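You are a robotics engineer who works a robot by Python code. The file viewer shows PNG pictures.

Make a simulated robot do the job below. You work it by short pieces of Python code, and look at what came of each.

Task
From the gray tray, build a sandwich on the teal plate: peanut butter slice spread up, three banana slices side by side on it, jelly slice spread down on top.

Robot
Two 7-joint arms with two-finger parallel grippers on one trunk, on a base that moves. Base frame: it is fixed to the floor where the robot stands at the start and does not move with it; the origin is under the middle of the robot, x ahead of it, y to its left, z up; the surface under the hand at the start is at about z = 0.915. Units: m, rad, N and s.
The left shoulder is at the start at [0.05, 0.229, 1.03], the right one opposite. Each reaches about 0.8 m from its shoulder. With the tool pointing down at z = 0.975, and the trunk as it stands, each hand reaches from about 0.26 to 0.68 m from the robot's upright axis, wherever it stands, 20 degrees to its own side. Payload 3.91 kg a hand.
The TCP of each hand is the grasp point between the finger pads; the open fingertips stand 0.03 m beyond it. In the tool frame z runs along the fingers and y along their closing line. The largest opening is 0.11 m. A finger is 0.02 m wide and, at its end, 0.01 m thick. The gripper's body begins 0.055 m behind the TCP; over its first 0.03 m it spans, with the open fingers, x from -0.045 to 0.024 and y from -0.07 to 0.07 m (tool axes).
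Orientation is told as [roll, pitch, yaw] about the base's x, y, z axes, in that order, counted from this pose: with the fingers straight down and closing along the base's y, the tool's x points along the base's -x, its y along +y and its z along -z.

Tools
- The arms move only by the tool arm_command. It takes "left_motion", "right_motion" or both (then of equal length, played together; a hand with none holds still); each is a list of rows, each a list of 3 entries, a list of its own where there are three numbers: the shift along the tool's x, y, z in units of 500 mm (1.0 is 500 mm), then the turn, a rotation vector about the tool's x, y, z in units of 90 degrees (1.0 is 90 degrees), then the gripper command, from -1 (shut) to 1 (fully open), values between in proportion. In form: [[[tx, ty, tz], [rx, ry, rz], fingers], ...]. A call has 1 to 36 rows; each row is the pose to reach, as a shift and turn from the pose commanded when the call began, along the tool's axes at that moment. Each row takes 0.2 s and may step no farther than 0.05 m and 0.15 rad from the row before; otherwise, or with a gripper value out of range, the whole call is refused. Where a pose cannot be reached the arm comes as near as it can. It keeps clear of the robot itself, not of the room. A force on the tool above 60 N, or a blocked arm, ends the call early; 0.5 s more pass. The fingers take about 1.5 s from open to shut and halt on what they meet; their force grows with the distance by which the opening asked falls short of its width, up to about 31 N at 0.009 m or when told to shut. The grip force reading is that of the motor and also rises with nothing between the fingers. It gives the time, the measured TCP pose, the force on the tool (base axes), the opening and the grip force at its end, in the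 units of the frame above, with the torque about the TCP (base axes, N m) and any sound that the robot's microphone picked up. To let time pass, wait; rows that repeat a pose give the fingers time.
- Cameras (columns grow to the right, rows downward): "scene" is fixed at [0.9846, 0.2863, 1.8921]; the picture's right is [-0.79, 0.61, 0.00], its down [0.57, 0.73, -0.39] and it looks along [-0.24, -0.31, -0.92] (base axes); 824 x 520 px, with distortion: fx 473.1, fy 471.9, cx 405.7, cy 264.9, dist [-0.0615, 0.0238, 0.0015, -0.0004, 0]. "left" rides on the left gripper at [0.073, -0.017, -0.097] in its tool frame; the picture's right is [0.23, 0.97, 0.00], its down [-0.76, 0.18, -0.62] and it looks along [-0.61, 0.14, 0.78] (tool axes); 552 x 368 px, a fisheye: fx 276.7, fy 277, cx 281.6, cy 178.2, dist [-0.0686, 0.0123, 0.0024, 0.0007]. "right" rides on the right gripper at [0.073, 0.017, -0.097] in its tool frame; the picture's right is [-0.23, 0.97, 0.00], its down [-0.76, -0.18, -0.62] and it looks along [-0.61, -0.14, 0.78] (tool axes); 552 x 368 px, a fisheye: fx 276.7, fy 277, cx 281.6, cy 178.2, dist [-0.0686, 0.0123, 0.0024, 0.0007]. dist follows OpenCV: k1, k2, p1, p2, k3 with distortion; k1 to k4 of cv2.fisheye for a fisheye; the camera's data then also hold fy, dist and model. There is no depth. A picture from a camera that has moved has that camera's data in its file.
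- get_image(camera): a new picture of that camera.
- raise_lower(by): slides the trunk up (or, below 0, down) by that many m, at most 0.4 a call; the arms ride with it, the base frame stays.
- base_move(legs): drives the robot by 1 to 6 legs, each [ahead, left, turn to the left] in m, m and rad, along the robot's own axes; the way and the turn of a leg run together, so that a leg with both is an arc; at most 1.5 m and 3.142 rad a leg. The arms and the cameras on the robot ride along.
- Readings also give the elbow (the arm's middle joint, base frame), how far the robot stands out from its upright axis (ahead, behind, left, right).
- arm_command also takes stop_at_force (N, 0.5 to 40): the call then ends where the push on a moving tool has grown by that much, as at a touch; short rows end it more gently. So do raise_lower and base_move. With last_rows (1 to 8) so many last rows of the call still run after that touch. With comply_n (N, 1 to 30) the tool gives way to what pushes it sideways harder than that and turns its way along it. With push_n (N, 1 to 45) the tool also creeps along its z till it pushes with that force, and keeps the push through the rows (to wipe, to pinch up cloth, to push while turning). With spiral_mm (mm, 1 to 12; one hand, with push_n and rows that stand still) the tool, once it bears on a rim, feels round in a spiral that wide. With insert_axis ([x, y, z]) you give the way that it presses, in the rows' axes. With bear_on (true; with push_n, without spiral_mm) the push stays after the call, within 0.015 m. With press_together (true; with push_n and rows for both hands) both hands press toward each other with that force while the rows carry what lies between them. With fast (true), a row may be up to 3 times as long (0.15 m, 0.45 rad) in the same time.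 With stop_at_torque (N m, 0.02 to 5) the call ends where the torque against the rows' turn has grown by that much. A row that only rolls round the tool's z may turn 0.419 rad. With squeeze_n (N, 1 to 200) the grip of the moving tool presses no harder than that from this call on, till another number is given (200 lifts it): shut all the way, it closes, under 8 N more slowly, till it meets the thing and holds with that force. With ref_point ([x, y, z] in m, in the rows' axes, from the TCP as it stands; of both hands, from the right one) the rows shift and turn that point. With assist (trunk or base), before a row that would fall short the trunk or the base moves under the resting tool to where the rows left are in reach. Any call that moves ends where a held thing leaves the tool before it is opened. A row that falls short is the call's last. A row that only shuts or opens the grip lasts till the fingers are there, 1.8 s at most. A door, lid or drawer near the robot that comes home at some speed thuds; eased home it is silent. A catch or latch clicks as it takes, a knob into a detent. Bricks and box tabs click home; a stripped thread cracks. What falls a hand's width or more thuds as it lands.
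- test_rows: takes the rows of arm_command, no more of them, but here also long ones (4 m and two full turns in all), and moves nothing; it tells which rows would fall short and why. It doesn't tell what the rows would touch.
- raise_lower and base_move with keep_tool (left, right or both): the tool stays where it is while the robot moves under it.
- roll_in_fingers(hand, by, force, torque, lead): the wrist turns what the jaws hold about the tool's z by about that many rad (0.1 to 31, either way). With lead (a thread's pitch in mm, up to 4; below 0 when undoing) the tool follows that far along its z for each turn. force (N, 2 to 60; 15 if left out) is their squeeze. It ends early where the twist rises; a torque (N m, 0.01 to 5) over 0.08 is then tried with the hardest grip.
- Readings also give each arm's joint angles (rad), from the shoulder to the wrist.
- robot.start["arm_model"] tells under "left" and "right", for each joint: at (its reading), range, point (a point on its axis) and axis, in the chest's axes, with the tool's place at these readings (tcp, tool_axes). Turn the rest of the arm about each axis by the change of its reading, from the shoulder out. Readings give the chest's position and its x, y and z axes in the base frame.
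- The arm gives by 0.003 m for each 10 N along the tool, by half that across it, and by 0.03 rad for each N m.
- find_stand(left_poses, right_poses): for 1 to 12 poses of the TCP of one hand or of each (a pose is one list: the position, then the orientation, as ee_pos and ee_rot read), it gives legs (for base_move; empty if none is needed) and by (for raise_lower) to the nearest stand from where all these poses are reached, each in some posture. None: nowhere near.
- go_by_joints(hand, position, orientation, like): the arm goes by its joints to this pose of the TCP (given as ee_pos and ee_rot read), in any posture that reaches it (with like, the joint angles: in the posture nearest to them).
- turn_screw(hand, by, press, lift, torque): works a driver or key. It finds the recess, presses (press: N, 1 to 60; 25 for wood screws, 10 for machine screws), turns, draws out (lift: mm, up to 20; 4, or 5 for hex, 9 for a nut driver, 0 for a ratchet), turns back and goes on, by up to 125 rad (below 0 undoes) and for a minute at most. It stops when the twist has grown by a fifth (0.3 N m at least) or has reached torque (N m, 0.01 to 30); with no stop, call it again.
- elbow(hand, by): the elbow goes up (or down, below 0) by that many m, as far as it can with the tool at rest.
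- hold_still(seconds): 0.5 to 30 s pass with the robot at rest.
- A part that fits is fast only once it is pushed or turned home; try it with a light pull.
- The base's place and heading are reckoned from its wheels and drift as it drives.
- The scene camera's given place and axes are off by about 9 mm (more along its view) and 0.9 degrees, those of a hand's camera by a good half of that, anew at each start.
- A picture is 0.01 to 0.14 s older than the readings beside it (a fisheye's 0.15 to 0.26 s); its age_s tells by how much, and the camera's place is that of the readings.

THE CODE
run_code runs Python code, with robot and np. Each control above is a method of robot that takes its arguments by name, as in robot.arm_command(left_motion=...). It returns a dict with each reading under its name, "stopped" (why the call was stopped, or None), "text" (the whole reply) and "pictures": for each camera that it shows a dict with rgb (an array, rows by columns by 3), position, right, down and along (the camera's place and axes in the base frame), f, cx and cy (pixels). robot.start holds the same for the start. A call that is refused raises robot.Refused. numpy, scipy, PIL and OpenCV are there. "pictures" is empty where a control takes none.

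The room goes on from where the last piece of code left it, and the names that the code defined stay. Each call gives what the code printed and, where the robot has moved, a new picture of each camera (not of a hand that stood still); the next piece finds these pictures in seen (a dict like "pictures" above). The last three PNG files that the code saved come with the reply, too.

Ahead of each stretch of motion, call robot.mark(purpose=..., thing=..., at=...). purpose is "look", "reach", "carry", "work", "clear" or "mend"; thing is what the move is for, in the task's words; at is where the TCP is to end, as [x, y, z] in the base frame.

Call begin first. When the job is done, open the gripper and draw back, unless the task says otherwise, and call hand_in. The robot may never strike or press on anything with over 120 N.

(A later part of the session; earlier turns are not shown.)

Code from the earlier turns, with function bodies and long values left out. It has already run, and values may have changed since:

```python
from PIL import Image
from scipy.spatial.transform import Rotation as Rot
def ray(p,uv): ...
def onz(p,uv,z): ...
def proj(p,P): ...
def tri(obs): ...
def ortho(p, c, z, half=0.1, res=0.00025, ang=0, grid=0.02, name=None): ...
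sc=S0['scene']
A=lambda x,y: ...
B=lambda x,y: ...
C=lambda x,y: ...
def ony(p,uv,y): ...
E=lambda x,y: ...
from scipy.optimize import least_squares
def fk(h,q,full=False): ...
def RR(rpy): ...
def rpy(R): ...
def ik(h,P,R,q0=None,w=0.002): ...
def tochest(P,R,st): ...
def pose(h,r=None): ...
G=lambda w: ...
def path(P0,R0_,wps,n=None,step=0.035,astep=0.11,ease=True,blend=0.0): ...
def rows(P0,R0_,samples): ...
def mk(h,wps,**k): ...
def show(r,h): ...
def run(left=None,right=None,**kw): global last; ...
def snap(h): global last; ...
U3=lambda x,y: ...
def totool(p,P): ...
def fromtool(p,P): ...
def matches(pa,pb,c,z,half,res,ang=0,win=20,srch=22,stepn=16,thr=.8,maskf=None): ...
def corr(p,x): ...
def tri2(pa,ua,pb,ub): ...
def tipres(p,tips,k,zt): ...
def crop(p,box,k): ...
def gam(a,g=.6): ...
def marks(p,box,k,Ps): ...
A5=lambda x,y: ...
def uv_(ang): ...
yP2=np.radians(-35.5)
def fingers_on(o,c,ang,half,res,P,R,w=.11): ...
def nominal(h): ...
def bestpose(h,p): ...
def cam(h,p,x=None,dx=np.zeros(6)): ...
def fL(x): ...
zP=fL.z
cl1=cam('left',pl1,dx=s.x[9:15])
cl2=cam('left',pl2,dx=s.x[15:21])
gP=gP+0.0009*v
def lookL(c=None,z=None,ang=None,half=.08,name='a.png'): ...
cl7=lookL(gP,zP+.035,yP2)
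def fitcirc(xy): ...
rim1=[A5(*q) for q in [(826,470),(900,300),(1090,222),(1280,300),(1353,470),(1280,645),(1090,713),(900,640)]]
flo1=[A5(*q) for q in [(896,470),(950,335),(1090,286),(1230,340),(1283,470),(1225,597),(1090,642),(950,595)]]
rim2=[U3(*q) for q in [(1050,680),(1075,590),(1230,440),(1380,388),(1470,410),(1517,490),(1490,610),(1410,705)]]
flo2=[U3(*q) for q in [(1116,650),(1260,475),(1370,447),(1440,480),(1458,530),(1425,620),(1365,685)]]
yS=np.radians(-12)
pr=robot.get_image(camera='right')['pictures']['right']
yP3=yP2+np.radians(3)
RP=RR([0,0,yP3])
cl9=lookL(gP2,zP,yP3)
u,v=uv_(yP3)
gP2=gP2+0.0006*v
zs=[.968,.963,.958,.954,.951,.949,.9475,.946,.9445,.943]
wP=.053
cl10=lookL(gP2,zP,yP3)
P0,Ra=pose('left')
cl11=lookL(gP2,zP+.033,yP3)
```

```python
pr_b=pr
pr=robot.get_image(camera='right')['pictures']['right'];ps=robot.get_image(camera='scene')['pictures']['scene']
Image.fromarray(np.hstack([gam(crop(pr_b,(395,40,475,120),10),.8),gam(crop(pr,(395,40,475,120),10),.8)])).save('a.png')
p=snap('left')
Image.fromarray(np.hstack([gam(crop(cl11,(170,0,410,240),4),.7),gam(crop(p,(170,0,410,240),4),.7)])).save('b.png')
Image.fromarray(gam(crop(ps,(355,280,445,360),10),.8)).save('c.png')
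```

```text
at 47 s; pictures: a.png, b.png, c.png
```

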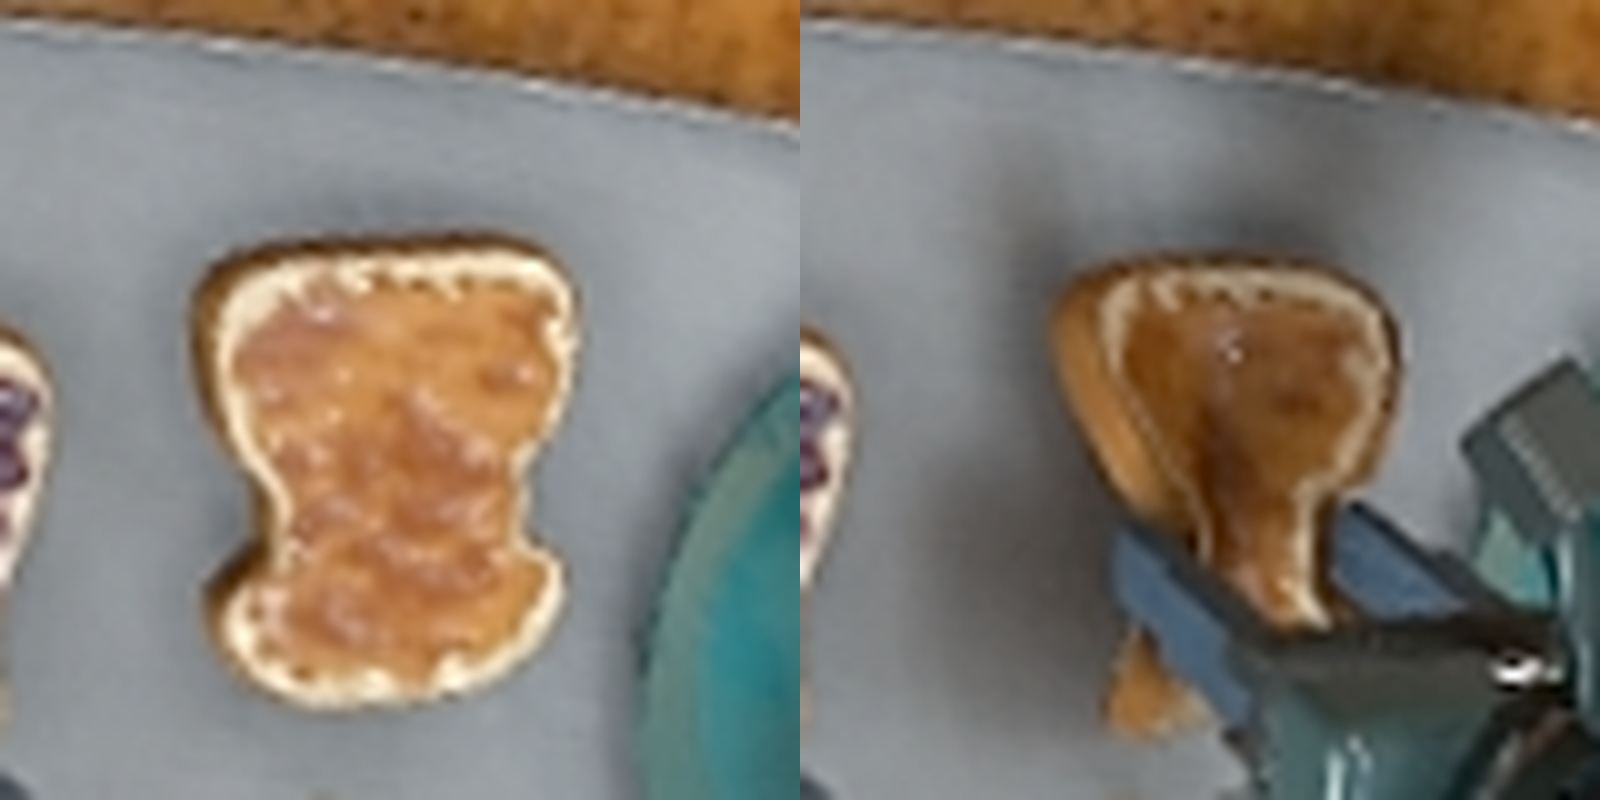

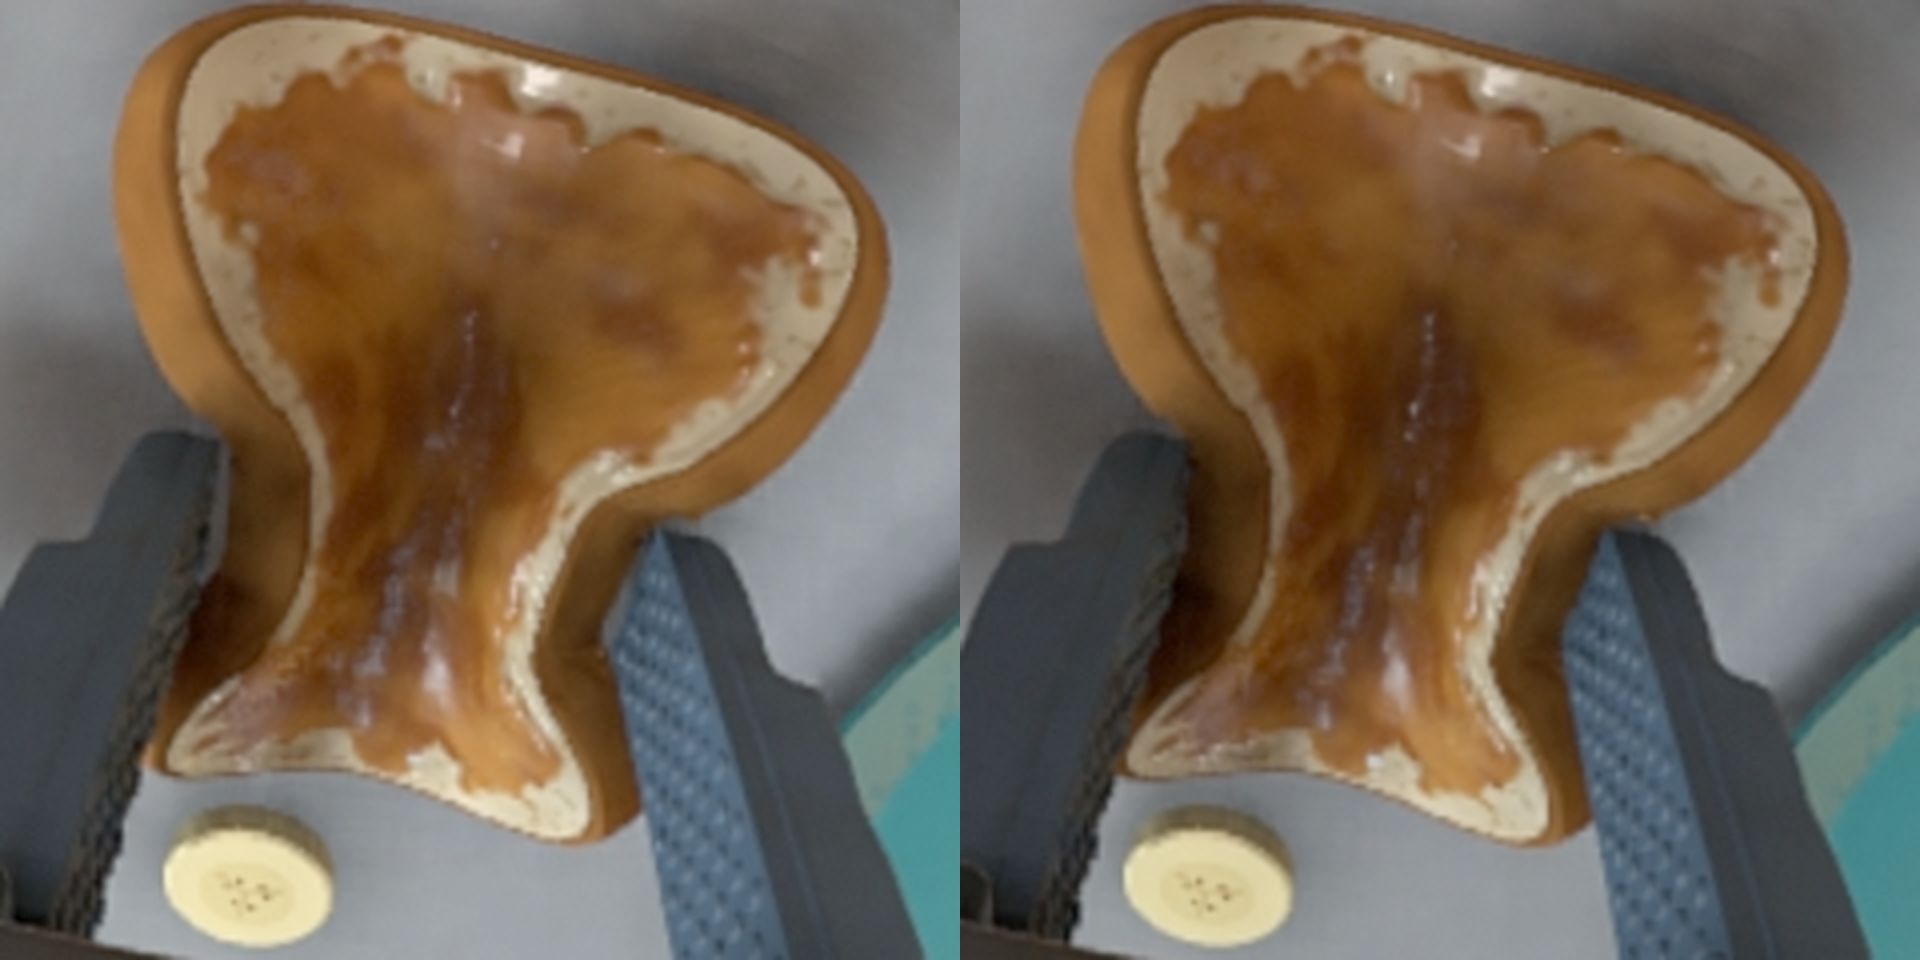

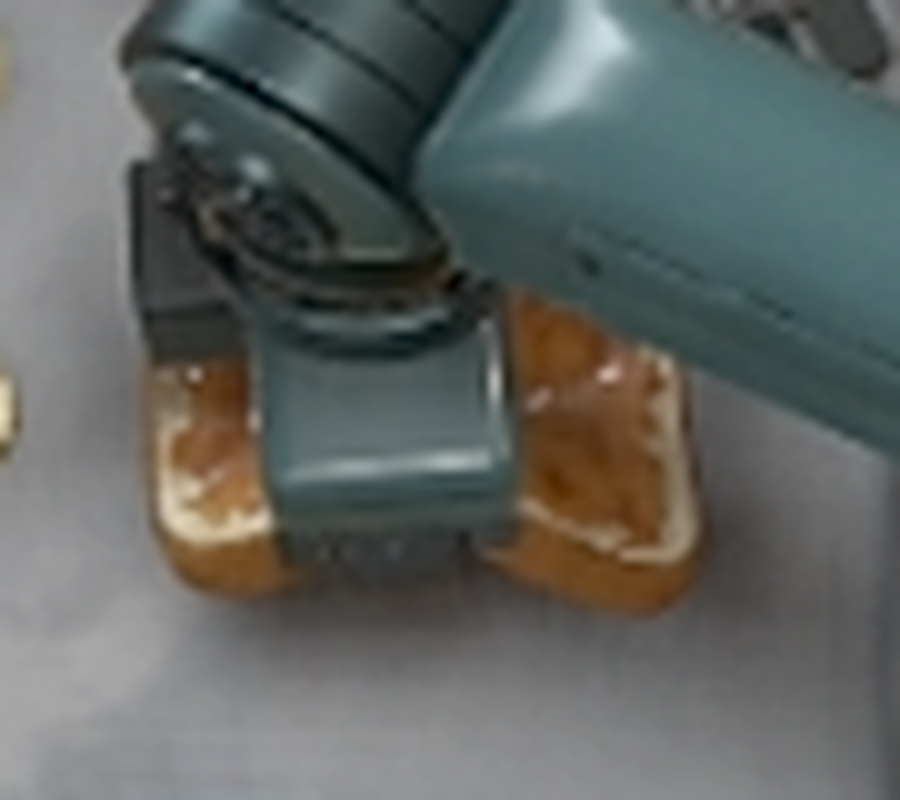

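```python
mj=lambda s:(lambda s:10*s**3-15*s**4+6*s**5)(np.clip(s,0,1))
def slerp(Ra,Rb,s): return Rot.from_rotvec(s*Rot.from_matrix(Rb@Ra.T).as_rotvec()).as_matrix()@Ra
P0,Ra=pose('left');wP=.044
T=np.array([.990,.172,0]);Rq=RR([0,-np.radians(2),yS])
sm=[];N=14
for i in range(1,N+1):
    t=i/N;s=mj((t-.05)/.85)
    P=P0+(T-P0)*s;P[2]=P0[2]+.015*mj(t/.36)-.018*mj((t-.68)/.32)
    sm.append((P,slerp(Ra,Rq,s),G(wP)))
m=rows(P0,Ra,sm);print(robot.test_rows(left_motion=m)['text'])
run(left=m)
cl12=lookL([.9875,.1728],.93,yS,half=.11)
```

```text
every row is in reach
t 50.5 left pos [0.9897, 0.1726, 0.9801] rot [0.001, -0.034, -0.21] F [0.7, 0.3, -0.4] w 0.0438 grip 0.2 elbow [0.7272, 0.3252, 1.2054] q [1.677, 0.538, -1.995, 0.637, -1.232, 1.4, -2.751] chest [0.2552, 0.175, 1.1829] stopped None
["left joints allow a turn about the tool's z of: [0.175, -5.76]", 'stops so far: 1']
at 50 s; pictures: scene, left, a.png
```

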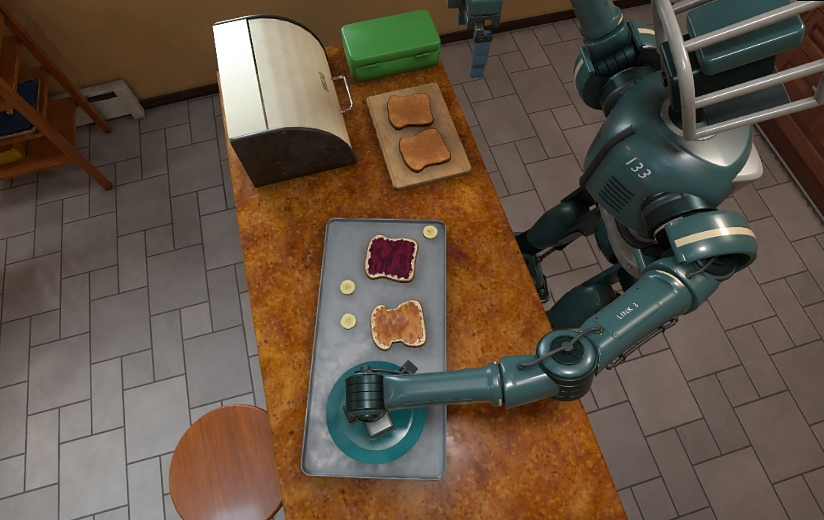

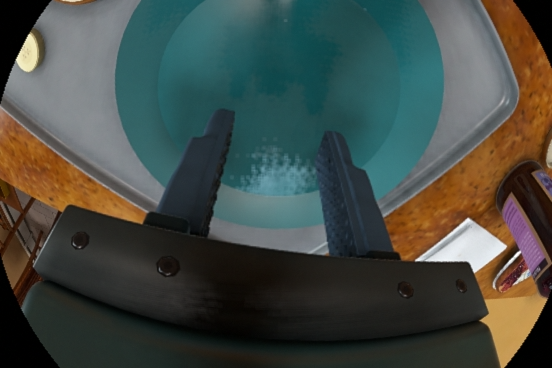

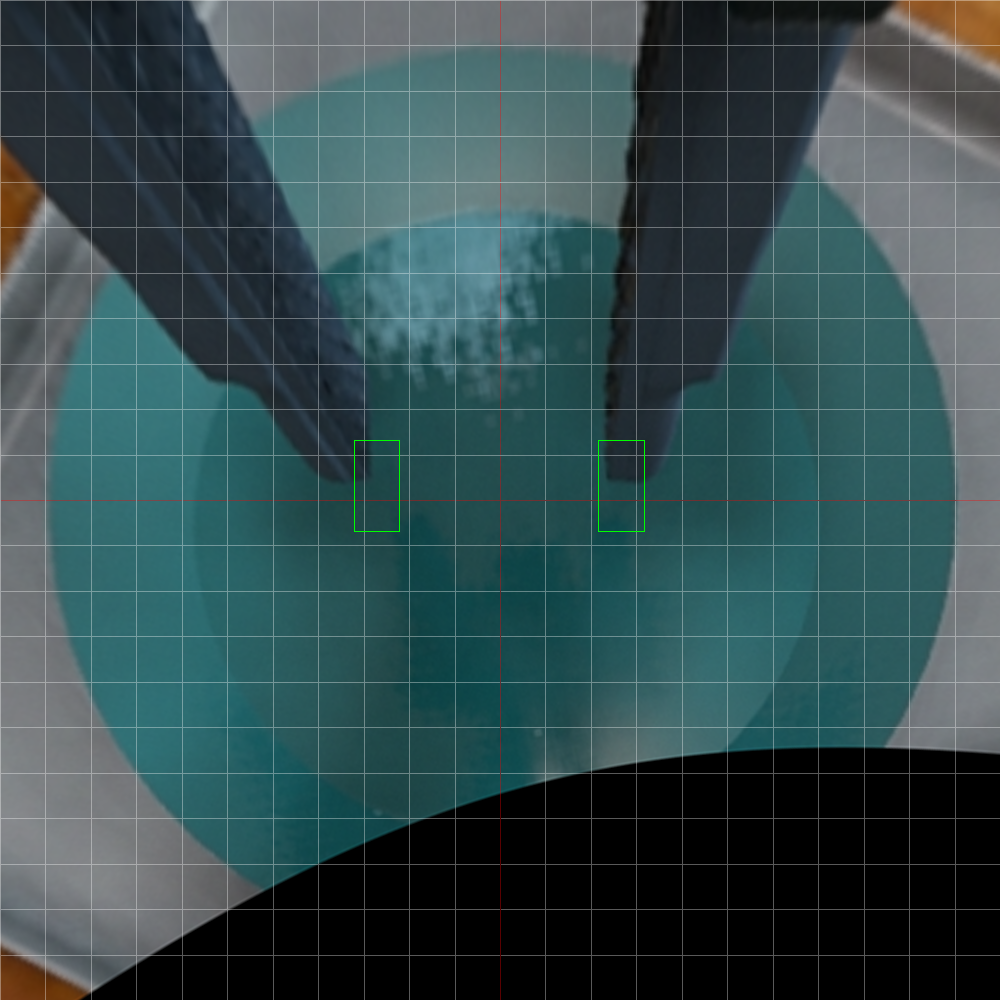

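```python
ps2=seen['scene']
c=[0.8156,0.0637]
Image.fromarray(np.hstack([ortho(sc,c,.935,half=.09,res=.00024,ang=yP2,grid=.01),ortho(ps2,c,.935,half=.09,res=.00024,ang=yP2,grid=.01)])).save('a.png')
```

```text
at 50 s; pictures: a.png
```

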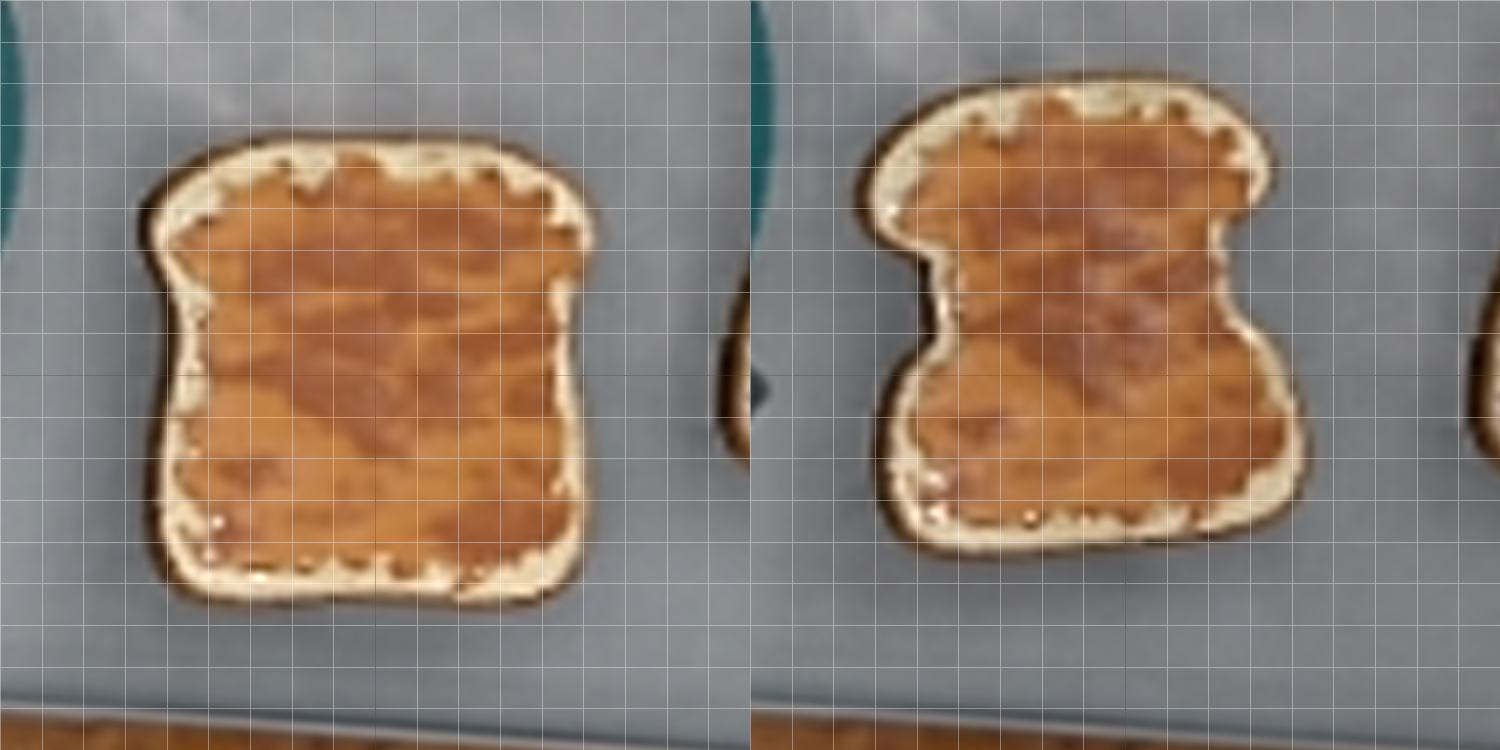

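```python
Rc=lambda x,y:(395+(x+.5)/10-.5,40+(y+.5)/10-.5)
# base edge, middle (top face edge) : flat state
print(proj(pr,[[.79,.085,.931],[.79,.085,.941]]))
Lb=proj(cl9,gP2+(500-890)*.00016*u+[0,0,zP])[0]
X0_=onz(cl9,[Lb],zP)[0];off=np.array(Rc(400,255))-proj(pr,X0_)[0];print(X0_,off)
L4=lambda x,y:(170+(x+.5)/4-.5,(y+.5)/4-.5)
print('hang2 base',tri([(cl11,L4(550,65)),(pr,np.array(Rc(1250-800,268))-off)]))
for nm,q,uv in (('crown2',cl11,L4(380,768)),('crown1',cl7,(140+660/5,1022/5))):
    for z in (.93,.94,.95,.96): 
        X=onz(q,[uv],z)[0];print(nm,z,totool(q,X))
print('flat crown',totool(cl10,gP2+(500-175)*.00016*u+[0,0,zP]),totool(cl9,gP2+(500-192)*.00016*u+[0,0,zP]))
```

```text
[[435.7541  63.3301]
 [437.854   64.6126]]
[0.7914 0.0839 0.9309] [-1.1417  0.9767]
hang2 base (array([0.7925, 0.0845, 0.9497]), [array([ 5.9, -5.7]), array([-0.6,  1.4])])
crown2 0.93 [-0.0574  0.0044  0.0527]
crown2 0.94 [-0.0485  0.0031  0.0426]
crown2 0.95 [-0.0395  0.0018  0.0326]
crown2 0.96 [-0.0305  0.0005  0.0225]
crown1 0.93 [-0.071   0.0123  0.0555]
crown1 0.94 [-0.0613  0.0105  0.0456]
crown1 0.95 [-0.0517  0.0087  0.0356]
crown1 0.96 [-0.042   0.0069  0.0257]
flat crown [-0.0523 -0.0004  0.0187] [-0.0494  0.0016  0.0417]
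at 50 s; pictures: none, as the robot has not moved
```

```python
u,v=uv_(yP2)
gP3=gP2+0.001*u+0.0047*v;yP4=yP3+np.radians(2);RP=RR([0,0,yP4])
robot.mark(purpose='mend',thing='peanut butter slice',at=[gP3[0],gP3[1],.948])
P0,Ra=pose('left')
run(left=mk('left',[(P0+[-.015,-.012,.015],Ra,G(.06)),(gP3+[.012,.01,.995],RP,G(.092)),(gP3+[0,0,.975],RP,G(.092)),(gP3+[0,0,.96],RP,G(.092))],step=.035,blend=.4))
cl13=lookL(gP3,zP,yP4)
```

```text
t 52.7 left pos [0.8479, 0.0533, 0.9584] rot [0.001, 0.001, -0.53] F [-0.4, 0.0, -0.2] w 0.092 grip 0.1 elbow [0.7212, 0.3156, 1.229] q [1.77, 0.494, -2.049, 1.229, -1.267, 1.281, -2.48] chest [0.2559, 0.1744, 1.183] stopped None
["left joints allow a turn about the tool's z of: [0.524, -5.585]", 'stops so far: 1']
at 53 s; pictures: scene, left, a.png
```

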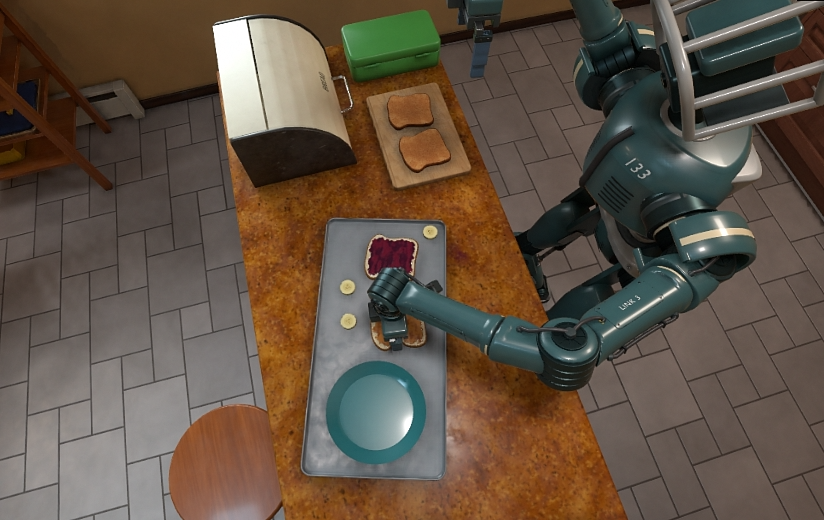

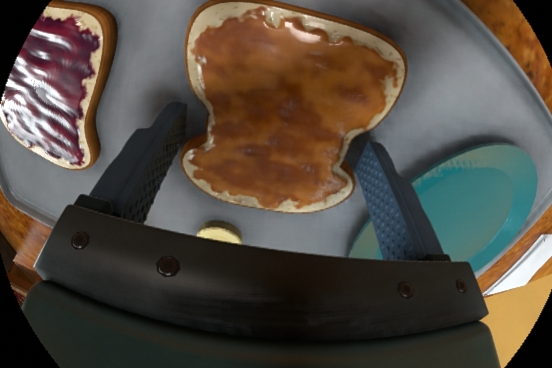

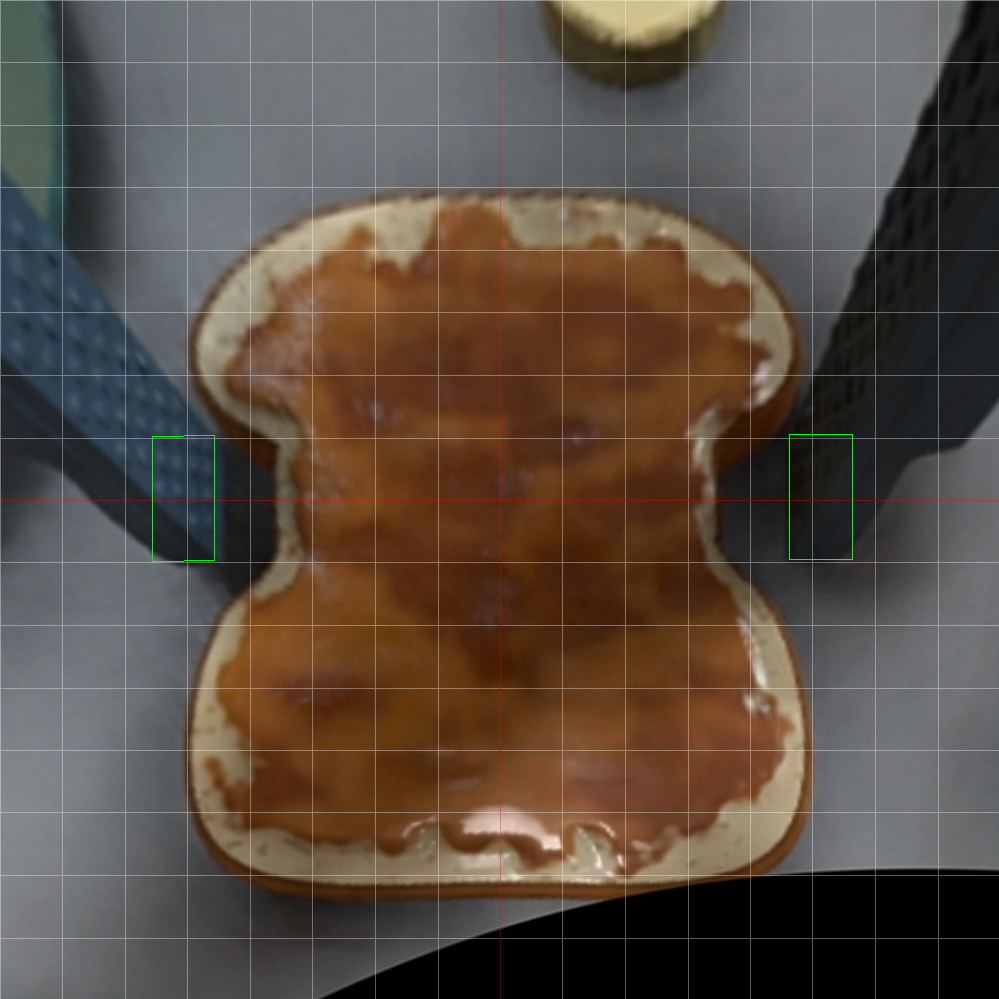

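```python
P0,Ra=pose('left')
zs=[.954,.951,.949,.9475,.946,.9445,.943]
run(left=rows(P0,Ra,[(gP3+[0,0,z],RP,G(.092)) for z in zs]),stop_at_force=3)
P0,Ra=pose('left');wP=.057
run(left=rows(P0,Ra,[(P0-[0,0,.0008],Ra,G(w)) for w in (.07,wP)]))
P0,Ra=pose('left')
T=np.array([.990,.172,0]);Rq=RR([0,-np.radians(2),yS])
sm=[]
for dz,s in [(.006,0),(.018,.01),(.033,.07),(.043,.22),(.046,.44),(.044,.67),(.038,.86),(.030,.97),(.025,1)]:
    P=P0+(T-P0)*s;P[2]=.948+dz;sm.append((P,slerp(Ra,Rq,s),G(wP)))
m=rows(P0,Ra,sm)
robot.mark(purpose='carry',thing='peanut butter slice',at=[.99,.172,.973])
run(left=m)
cl14=lookL([.9875,.1728],.93,yS,half=.11)
```

```text
t 54.4 left pos [0.8462, 0.0545, 0.9493] rot [0.002, 0.001, -0.539] F [-0.2, -0.3, 0.3] w 0.092 grip 0.1 elbow [0.722, 0.3153, 1.2244] q [1.752, 0.496, -2.049, 1.23, -1.278, 1.265, -2.485] chest [0.2558, 0.1744, 1.183] stopped stopped in row 6 (left hand): the force on the tool changed by as much as was asked; the commanded pose now lies on the row's line, as far along as the tool got
["left joints allow a turn about the tool's z of: [0.524, -5.585]", 'stops so far: 1', "stopped in row 6 (left hand): the force on the tool changed by as much as was asked; the commanded pose now lies on the row's line, as far along as the tool got"]
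t 57.1 left pos [0.8457, 0.0542, 0.9492] rot [0.0, 0.0, -0.54] F [0.1, 1.1, 2.0] w 0.0555 grip 1.9 elbow [0.722, 0.3153, 1.2244] q [1.752, 0.496, -2.049, 1.232, -1.278, 1.264, -2.485] chest [0.2556, 0.1745, 1.183] stopped None
["left joints allow a turn about the tool's z of: [0.524, -5.585]", 'stops so far: 1']
t 59.5 left pos [0.9901, 0.1721, 0.9715] rot [0.003, -0.034, -0.208] F [-0.1, -1.2, 0.0] w 0.0569 grip 0.0 elbow [0.7279, 0.328, 1.2001] q [1.663, 0.536, -1.99, 0.63, -1.236, 1.388, -2.751] chest [0.2558, 0.1744, 1.183] stopped None
["left joints allow a turn about the tool's z of: [0.175, -5.76]", 'stops so far: 1']
at 60 s; pictures: scene, left, a.png
```

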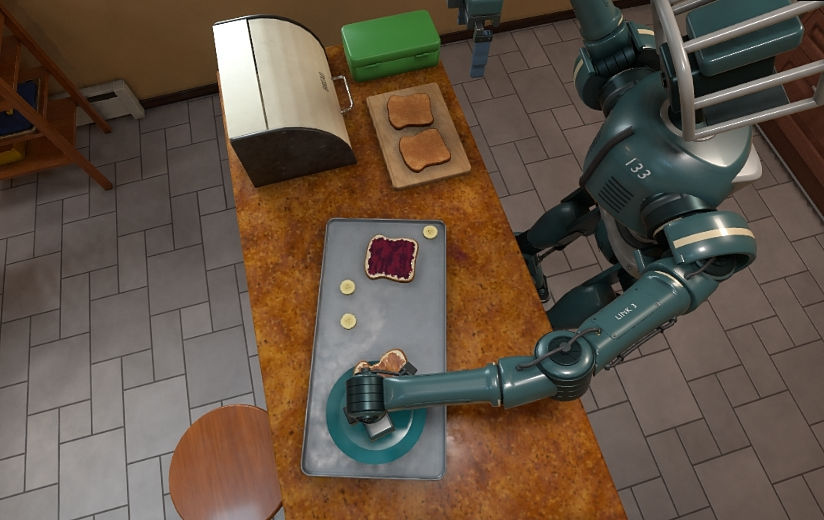

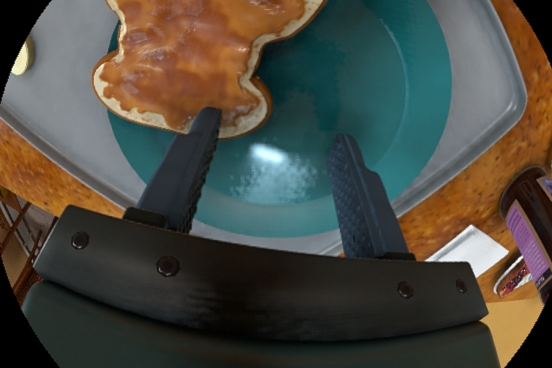

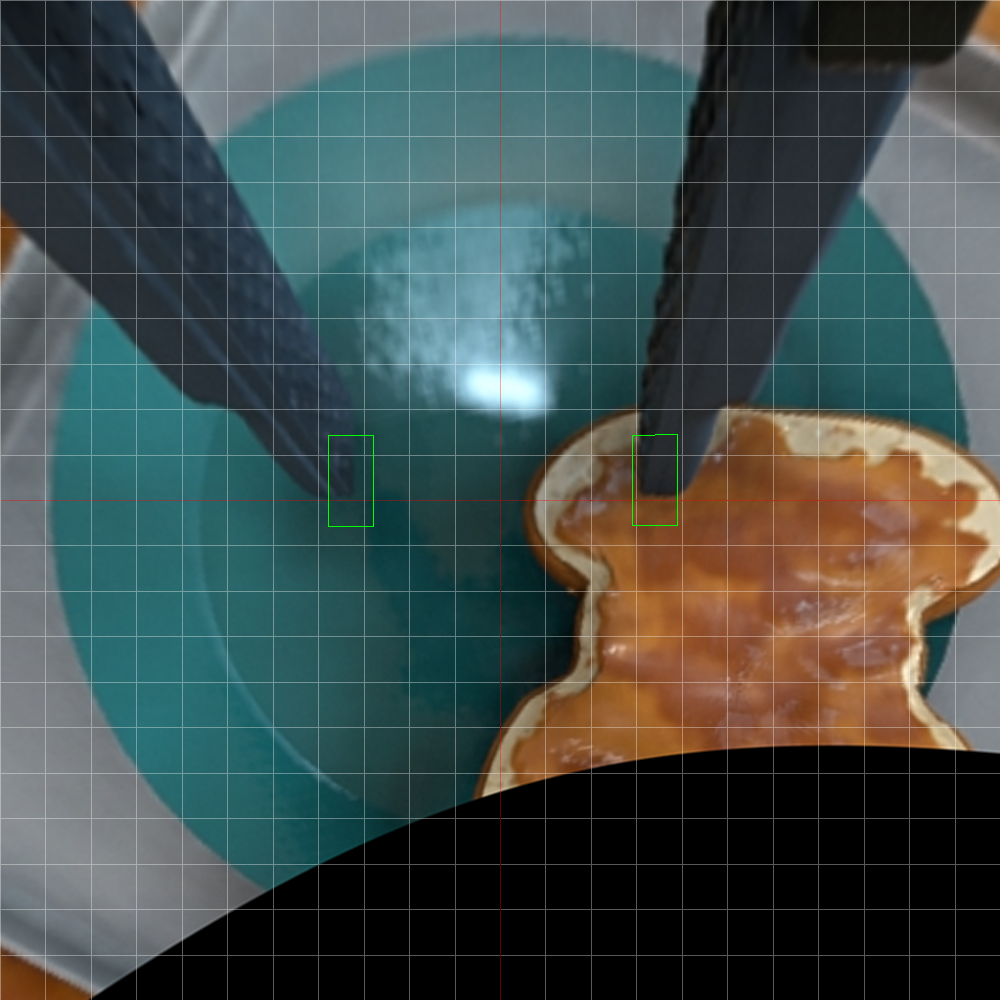

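```python
PL=np.array([.9875,.1728,0]);u,v=uv_(yS)
g=PL-.034*u-.052*v;yw=yS-np.radians(4)
robot.mark(purpose='mend',thing='peanut butter slice',at=[g[0],g[1],.957])
P0,Ra=pose('left')
run(left=mk('left',[(P0+[-.004,-.002,.022],Ra,G(.06)),(g+[0,0,.995],RR([0,0,yw]),G(.094))],step=.025,blend=.4))
cl15=lookL(g,.937,yw,half=.09)
Image.fromarray(gam(crop(cl15,(100,0,460,260),4),.8)).save('b.png')
```

```text
t 61.2 left pos [0.9439, 0.128, 0.9944] rot [0.005, -0.005, -0.274] F [-0.2, -0.7, 0.4] w 0.0946 grip 0.0 elbow [0.7248, 0.3316, 1.2256] q [1.754, 0.55, -2.014, 0.878, -1.23, 1.41, -2.606] chest [0.2561, 0.1751, 1.1843] stopped None
["left joints allow a turn about the tool's z of: [0.349, -5.76]", 'stops so far: 1']
at 61 s; pictures: scene, left, a.png, b.png
```

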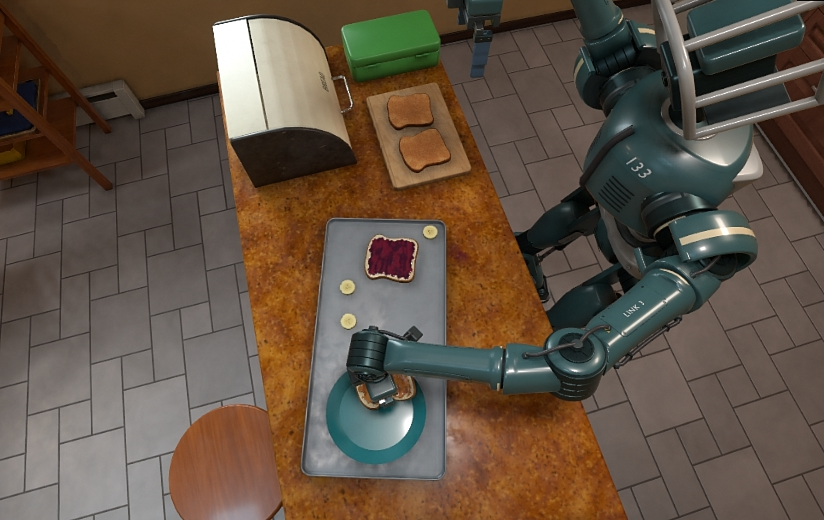

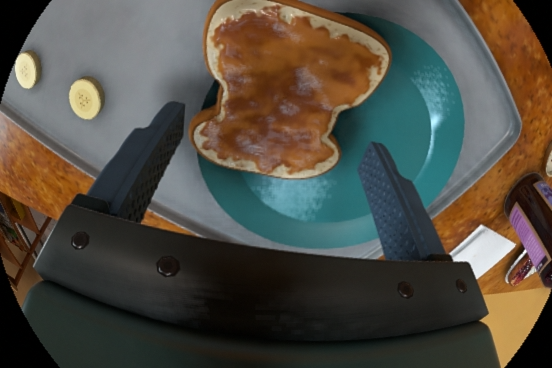

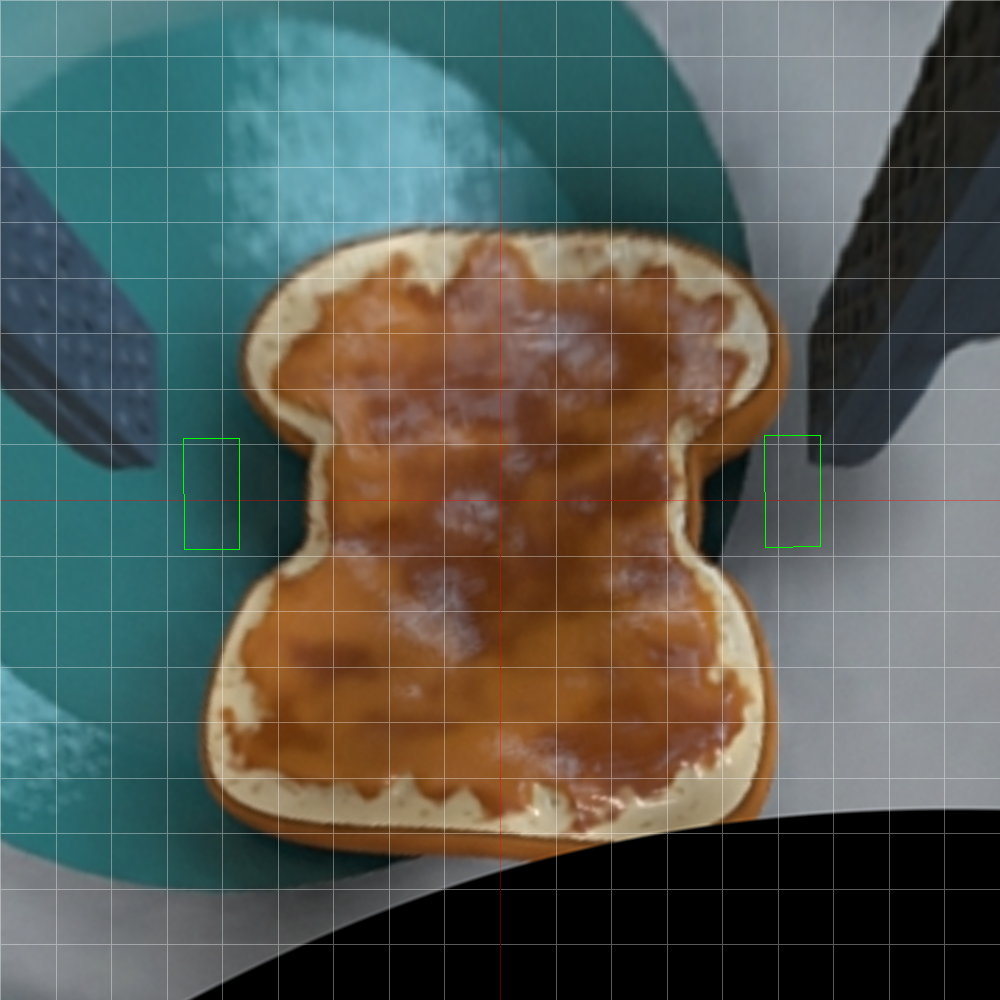

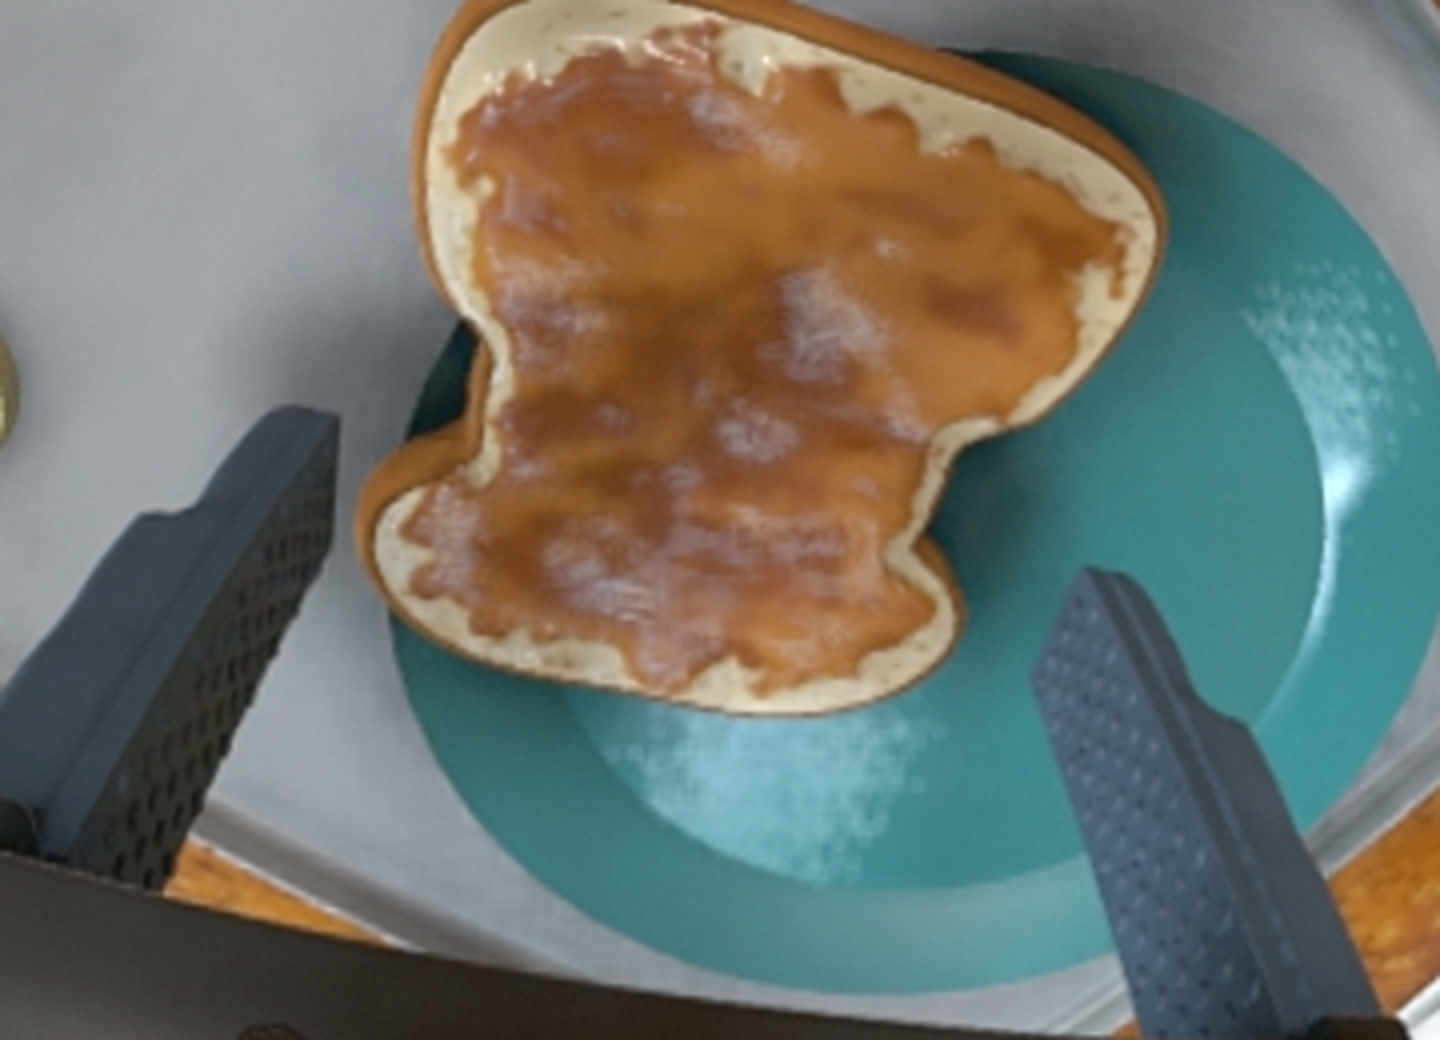

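```python
Lb4=lambda x,y:(100+(x+.5)/4-.5,(y+.5)/4-.5)
rim15=[Lb4(*q) for q in [(415,410),(392,640),(500,850),(680,960),(900,995),(1080,970),(1330,845),(1400,322),(1220,122),(1000,50)]]
flo15=[Lb4(*q) for q in [(600,755),(700,845),(880,888),(1060,862),(1260,725),(1325,530),(1290,370),(1190,268)]]
def fitplate(sets):
    def f(x): return np.concatenate([np.linalg.norm(onz(q,uv,x[3])[:,:2]-x[:2],axis=1)-x[2] for q,uv in sets])
    s=least_squares(f,[.987,.173,.09,.925],x_scale=.01);return s.x,np.abs(s.fun).max()
print(fitplate([(cl1,rim1),(cl2,rim2),(cl15,rim15)]),fitplate([(cl1,flo1),(cl2,flo2),(cl15,flo15)]))
print(tri([(cl14,proj(cl14,PL+(500-660)*.00022*u+(500-925)*.00022*v+[0,0,.93])[0]),(cl15,Lb4(487,385))]))
print(tri([(cl14,proj(cl14,PL+(500-630)*.00022*u+(500-582)*.00022*v+[0,0,.93])[0]),(cl15,Lb4(938,497))]))
```

```text
(array([0.9887, 0.1727, 0.1016, 0.9285]), np.float64(0.009387865617417404)) (array([0.9874, 0.172 , 0.0751, 0.9184]), np.float64(0.0023960866088209992))
(array([0.9312, 0.0979, 0.9425]), [array([ 1.2, -2.1]), array([-1. ,  1.8])])
(array([0.9533, 0.1619, 0.9381]), [array([ 0.1, -0.1]), array([-0.1,  0.1])])
at 61 s; pictures: none, as the robot has not moved
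```

```python
def tip2tcp(c,R): return np.array(c,float)-.03*R[:,2]
u2,v2=uv_(yw)
c0=onz(cl15,proj(cl15,g+(500-497)*.00018*u2+(500-502)*.00018*v2+[0,0,.937]),.94)[0];c0[2]=0;print(c0,g)
R1=RR([-np.radians(6),0,yw]);R2=RR([0,-np.radians(2),yw])
c1=PL+.005*u2
P0,Ra=pose('left')
sm=path(P0,Ra,[(tip2tcp(c0+[0,0,.95],R1),R1,G(.094)),(tip2tcp(c0+[0,0,.932],R1),R1,G(.094))],step=.012)
wP=.066
sm+=[(sm[-1][0],R1,G(wP))]
for s,z,k in [(.05,.932,0),(.17,.932,0),(.33,.9315,.1),(.5,.930,.35),(.67,.9285,.6),(.83,.927,.85),(.95,.9265,1),(1,.9265,1)]:
    R=slerp(R1,R2,k);sm.append((tip2tcp(c0+(c1-c0)*s+[0,0,z],R),R,G(wP)))
m=rows(P0,Ra,sm);print(len(m),robot.test_rows(left_motion=m)['text'])
run(left=m)
cl16=lookL(PL,.935,yw,half=.11)
```

```text
[0.9424 0.1286 0.    ] [0.9434 0.129  0.    ]
14 every row is in reach
t 66.5 left pos [0.9922, 0.1723, 0.9572] rot [-0.011, -0.025, -0.284] F [-0.5, -0.2, 1.7] w 0.0656 grip 0.7 elbow [0.7277, 0.321, 1.1884] q [1.62, 0.52, -1.972, 0.581, -1.225, 1.374, -2.857] chest [0.2559, 0.1751, 1.1843] stopped None
["left joints allow a turn about the tool's z of: [0.175, -5.934]", 'stops so far: 1']
at 66 s; pictures: scene, left, a.png
```

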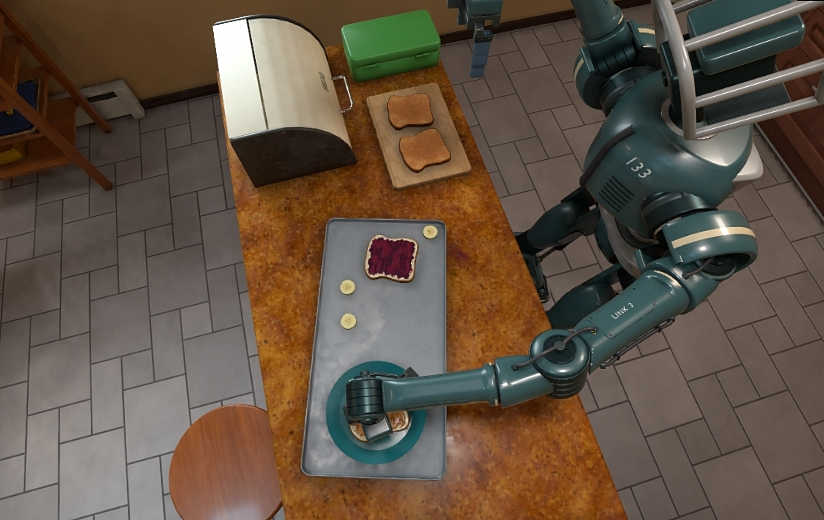

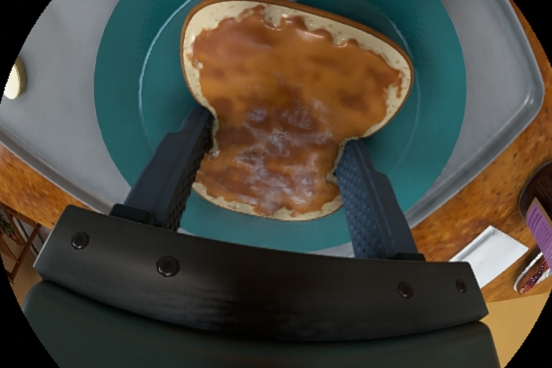

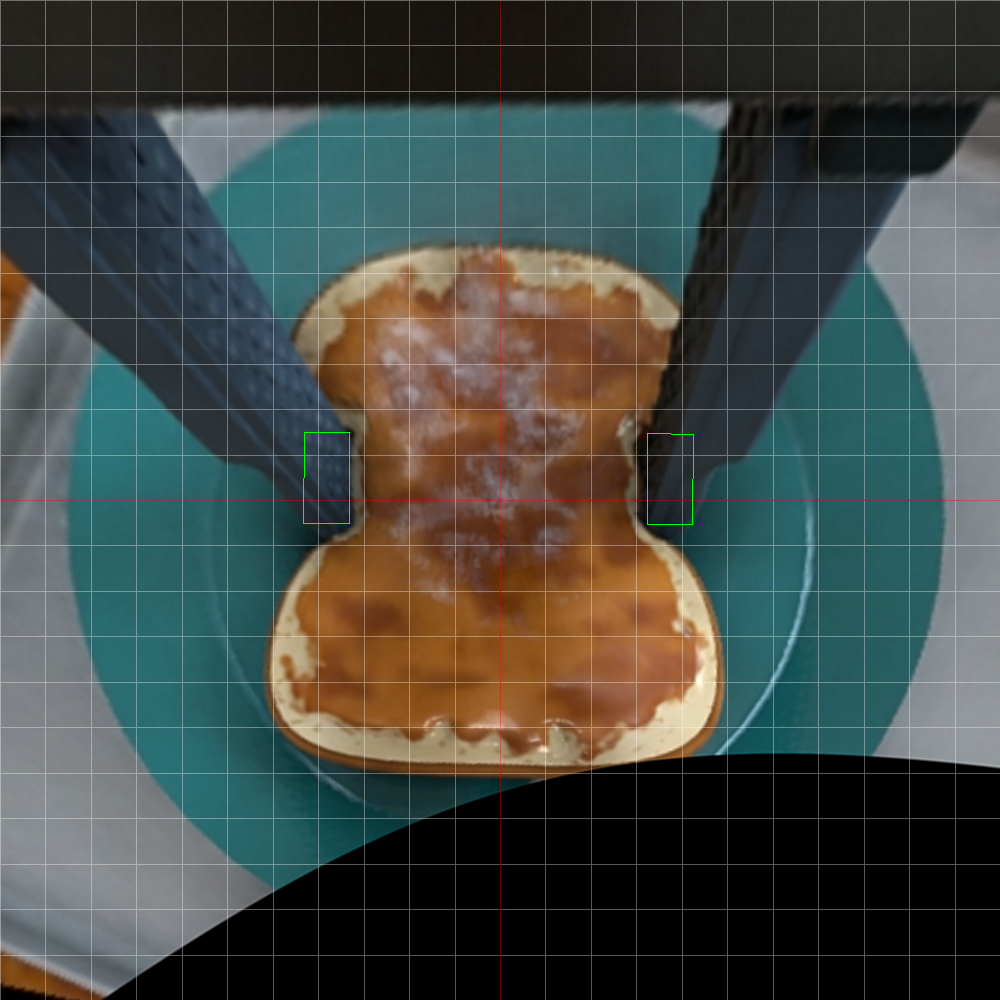

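```python
b2,e2=tri([(cl1,A5(388,446)),(cl2,U3(517,612))]);b3,e3=tri([(cl1,A5(572,480)),(cl2,U3(748,653))]);print(b2,b3)
PIT=np.radians(12)
RB=lambda yaw:RR([0,-PIT,yaw])
P0,Ra=pose('left')
yb=np.radians(-30)
t3=np.array([b3[0],b3[1],0])
sm=[(P0,Ra,G(.09))]
sm+=path(P0,Ra,[(P0+[-.003,0,.035],Ra,G(.09)),(tip2tcp(t3+[.003,.025,.975],RB(yb)),RB(yb),G(.05)),(tip2tcp(t3+[0,0,.95],RB(yb)),RB(yb),G(.05))],step=.032,blend=.5)
m=rows(P0,Ra,sm);print(robot.test_rows(left_motion=m)['text'])
u2,v2=uv_(yw)
for nm,tt_,yy in [('b3',t3+[0,0,.921],yb),('b2',np.array([b2[0],b2[1],.921]),np.radians(-36)),('far',PL+.033*u2-.012*v2+[0,0,.942],yw)]:
    print(nm,robot.test_rows(left_motion=rows(P0,Ra,[(P0+[-.02,0,.04],Ra,0),(tip2tcp(tt_+[0,0,.04],RB(yy)),RB(yy),0),(tip2tcp(tt_,RB(yy)),RB(yy),0)]))['text'][:200])
```

```text
[ 0.8778 -0.0806  0.9241] [ 0.922  -0.0156  0.9233]
every row is in reach
b3 every row is in reach
b2 every row is in reach
far every row is in reach
at 66 s; pictures: scene
```

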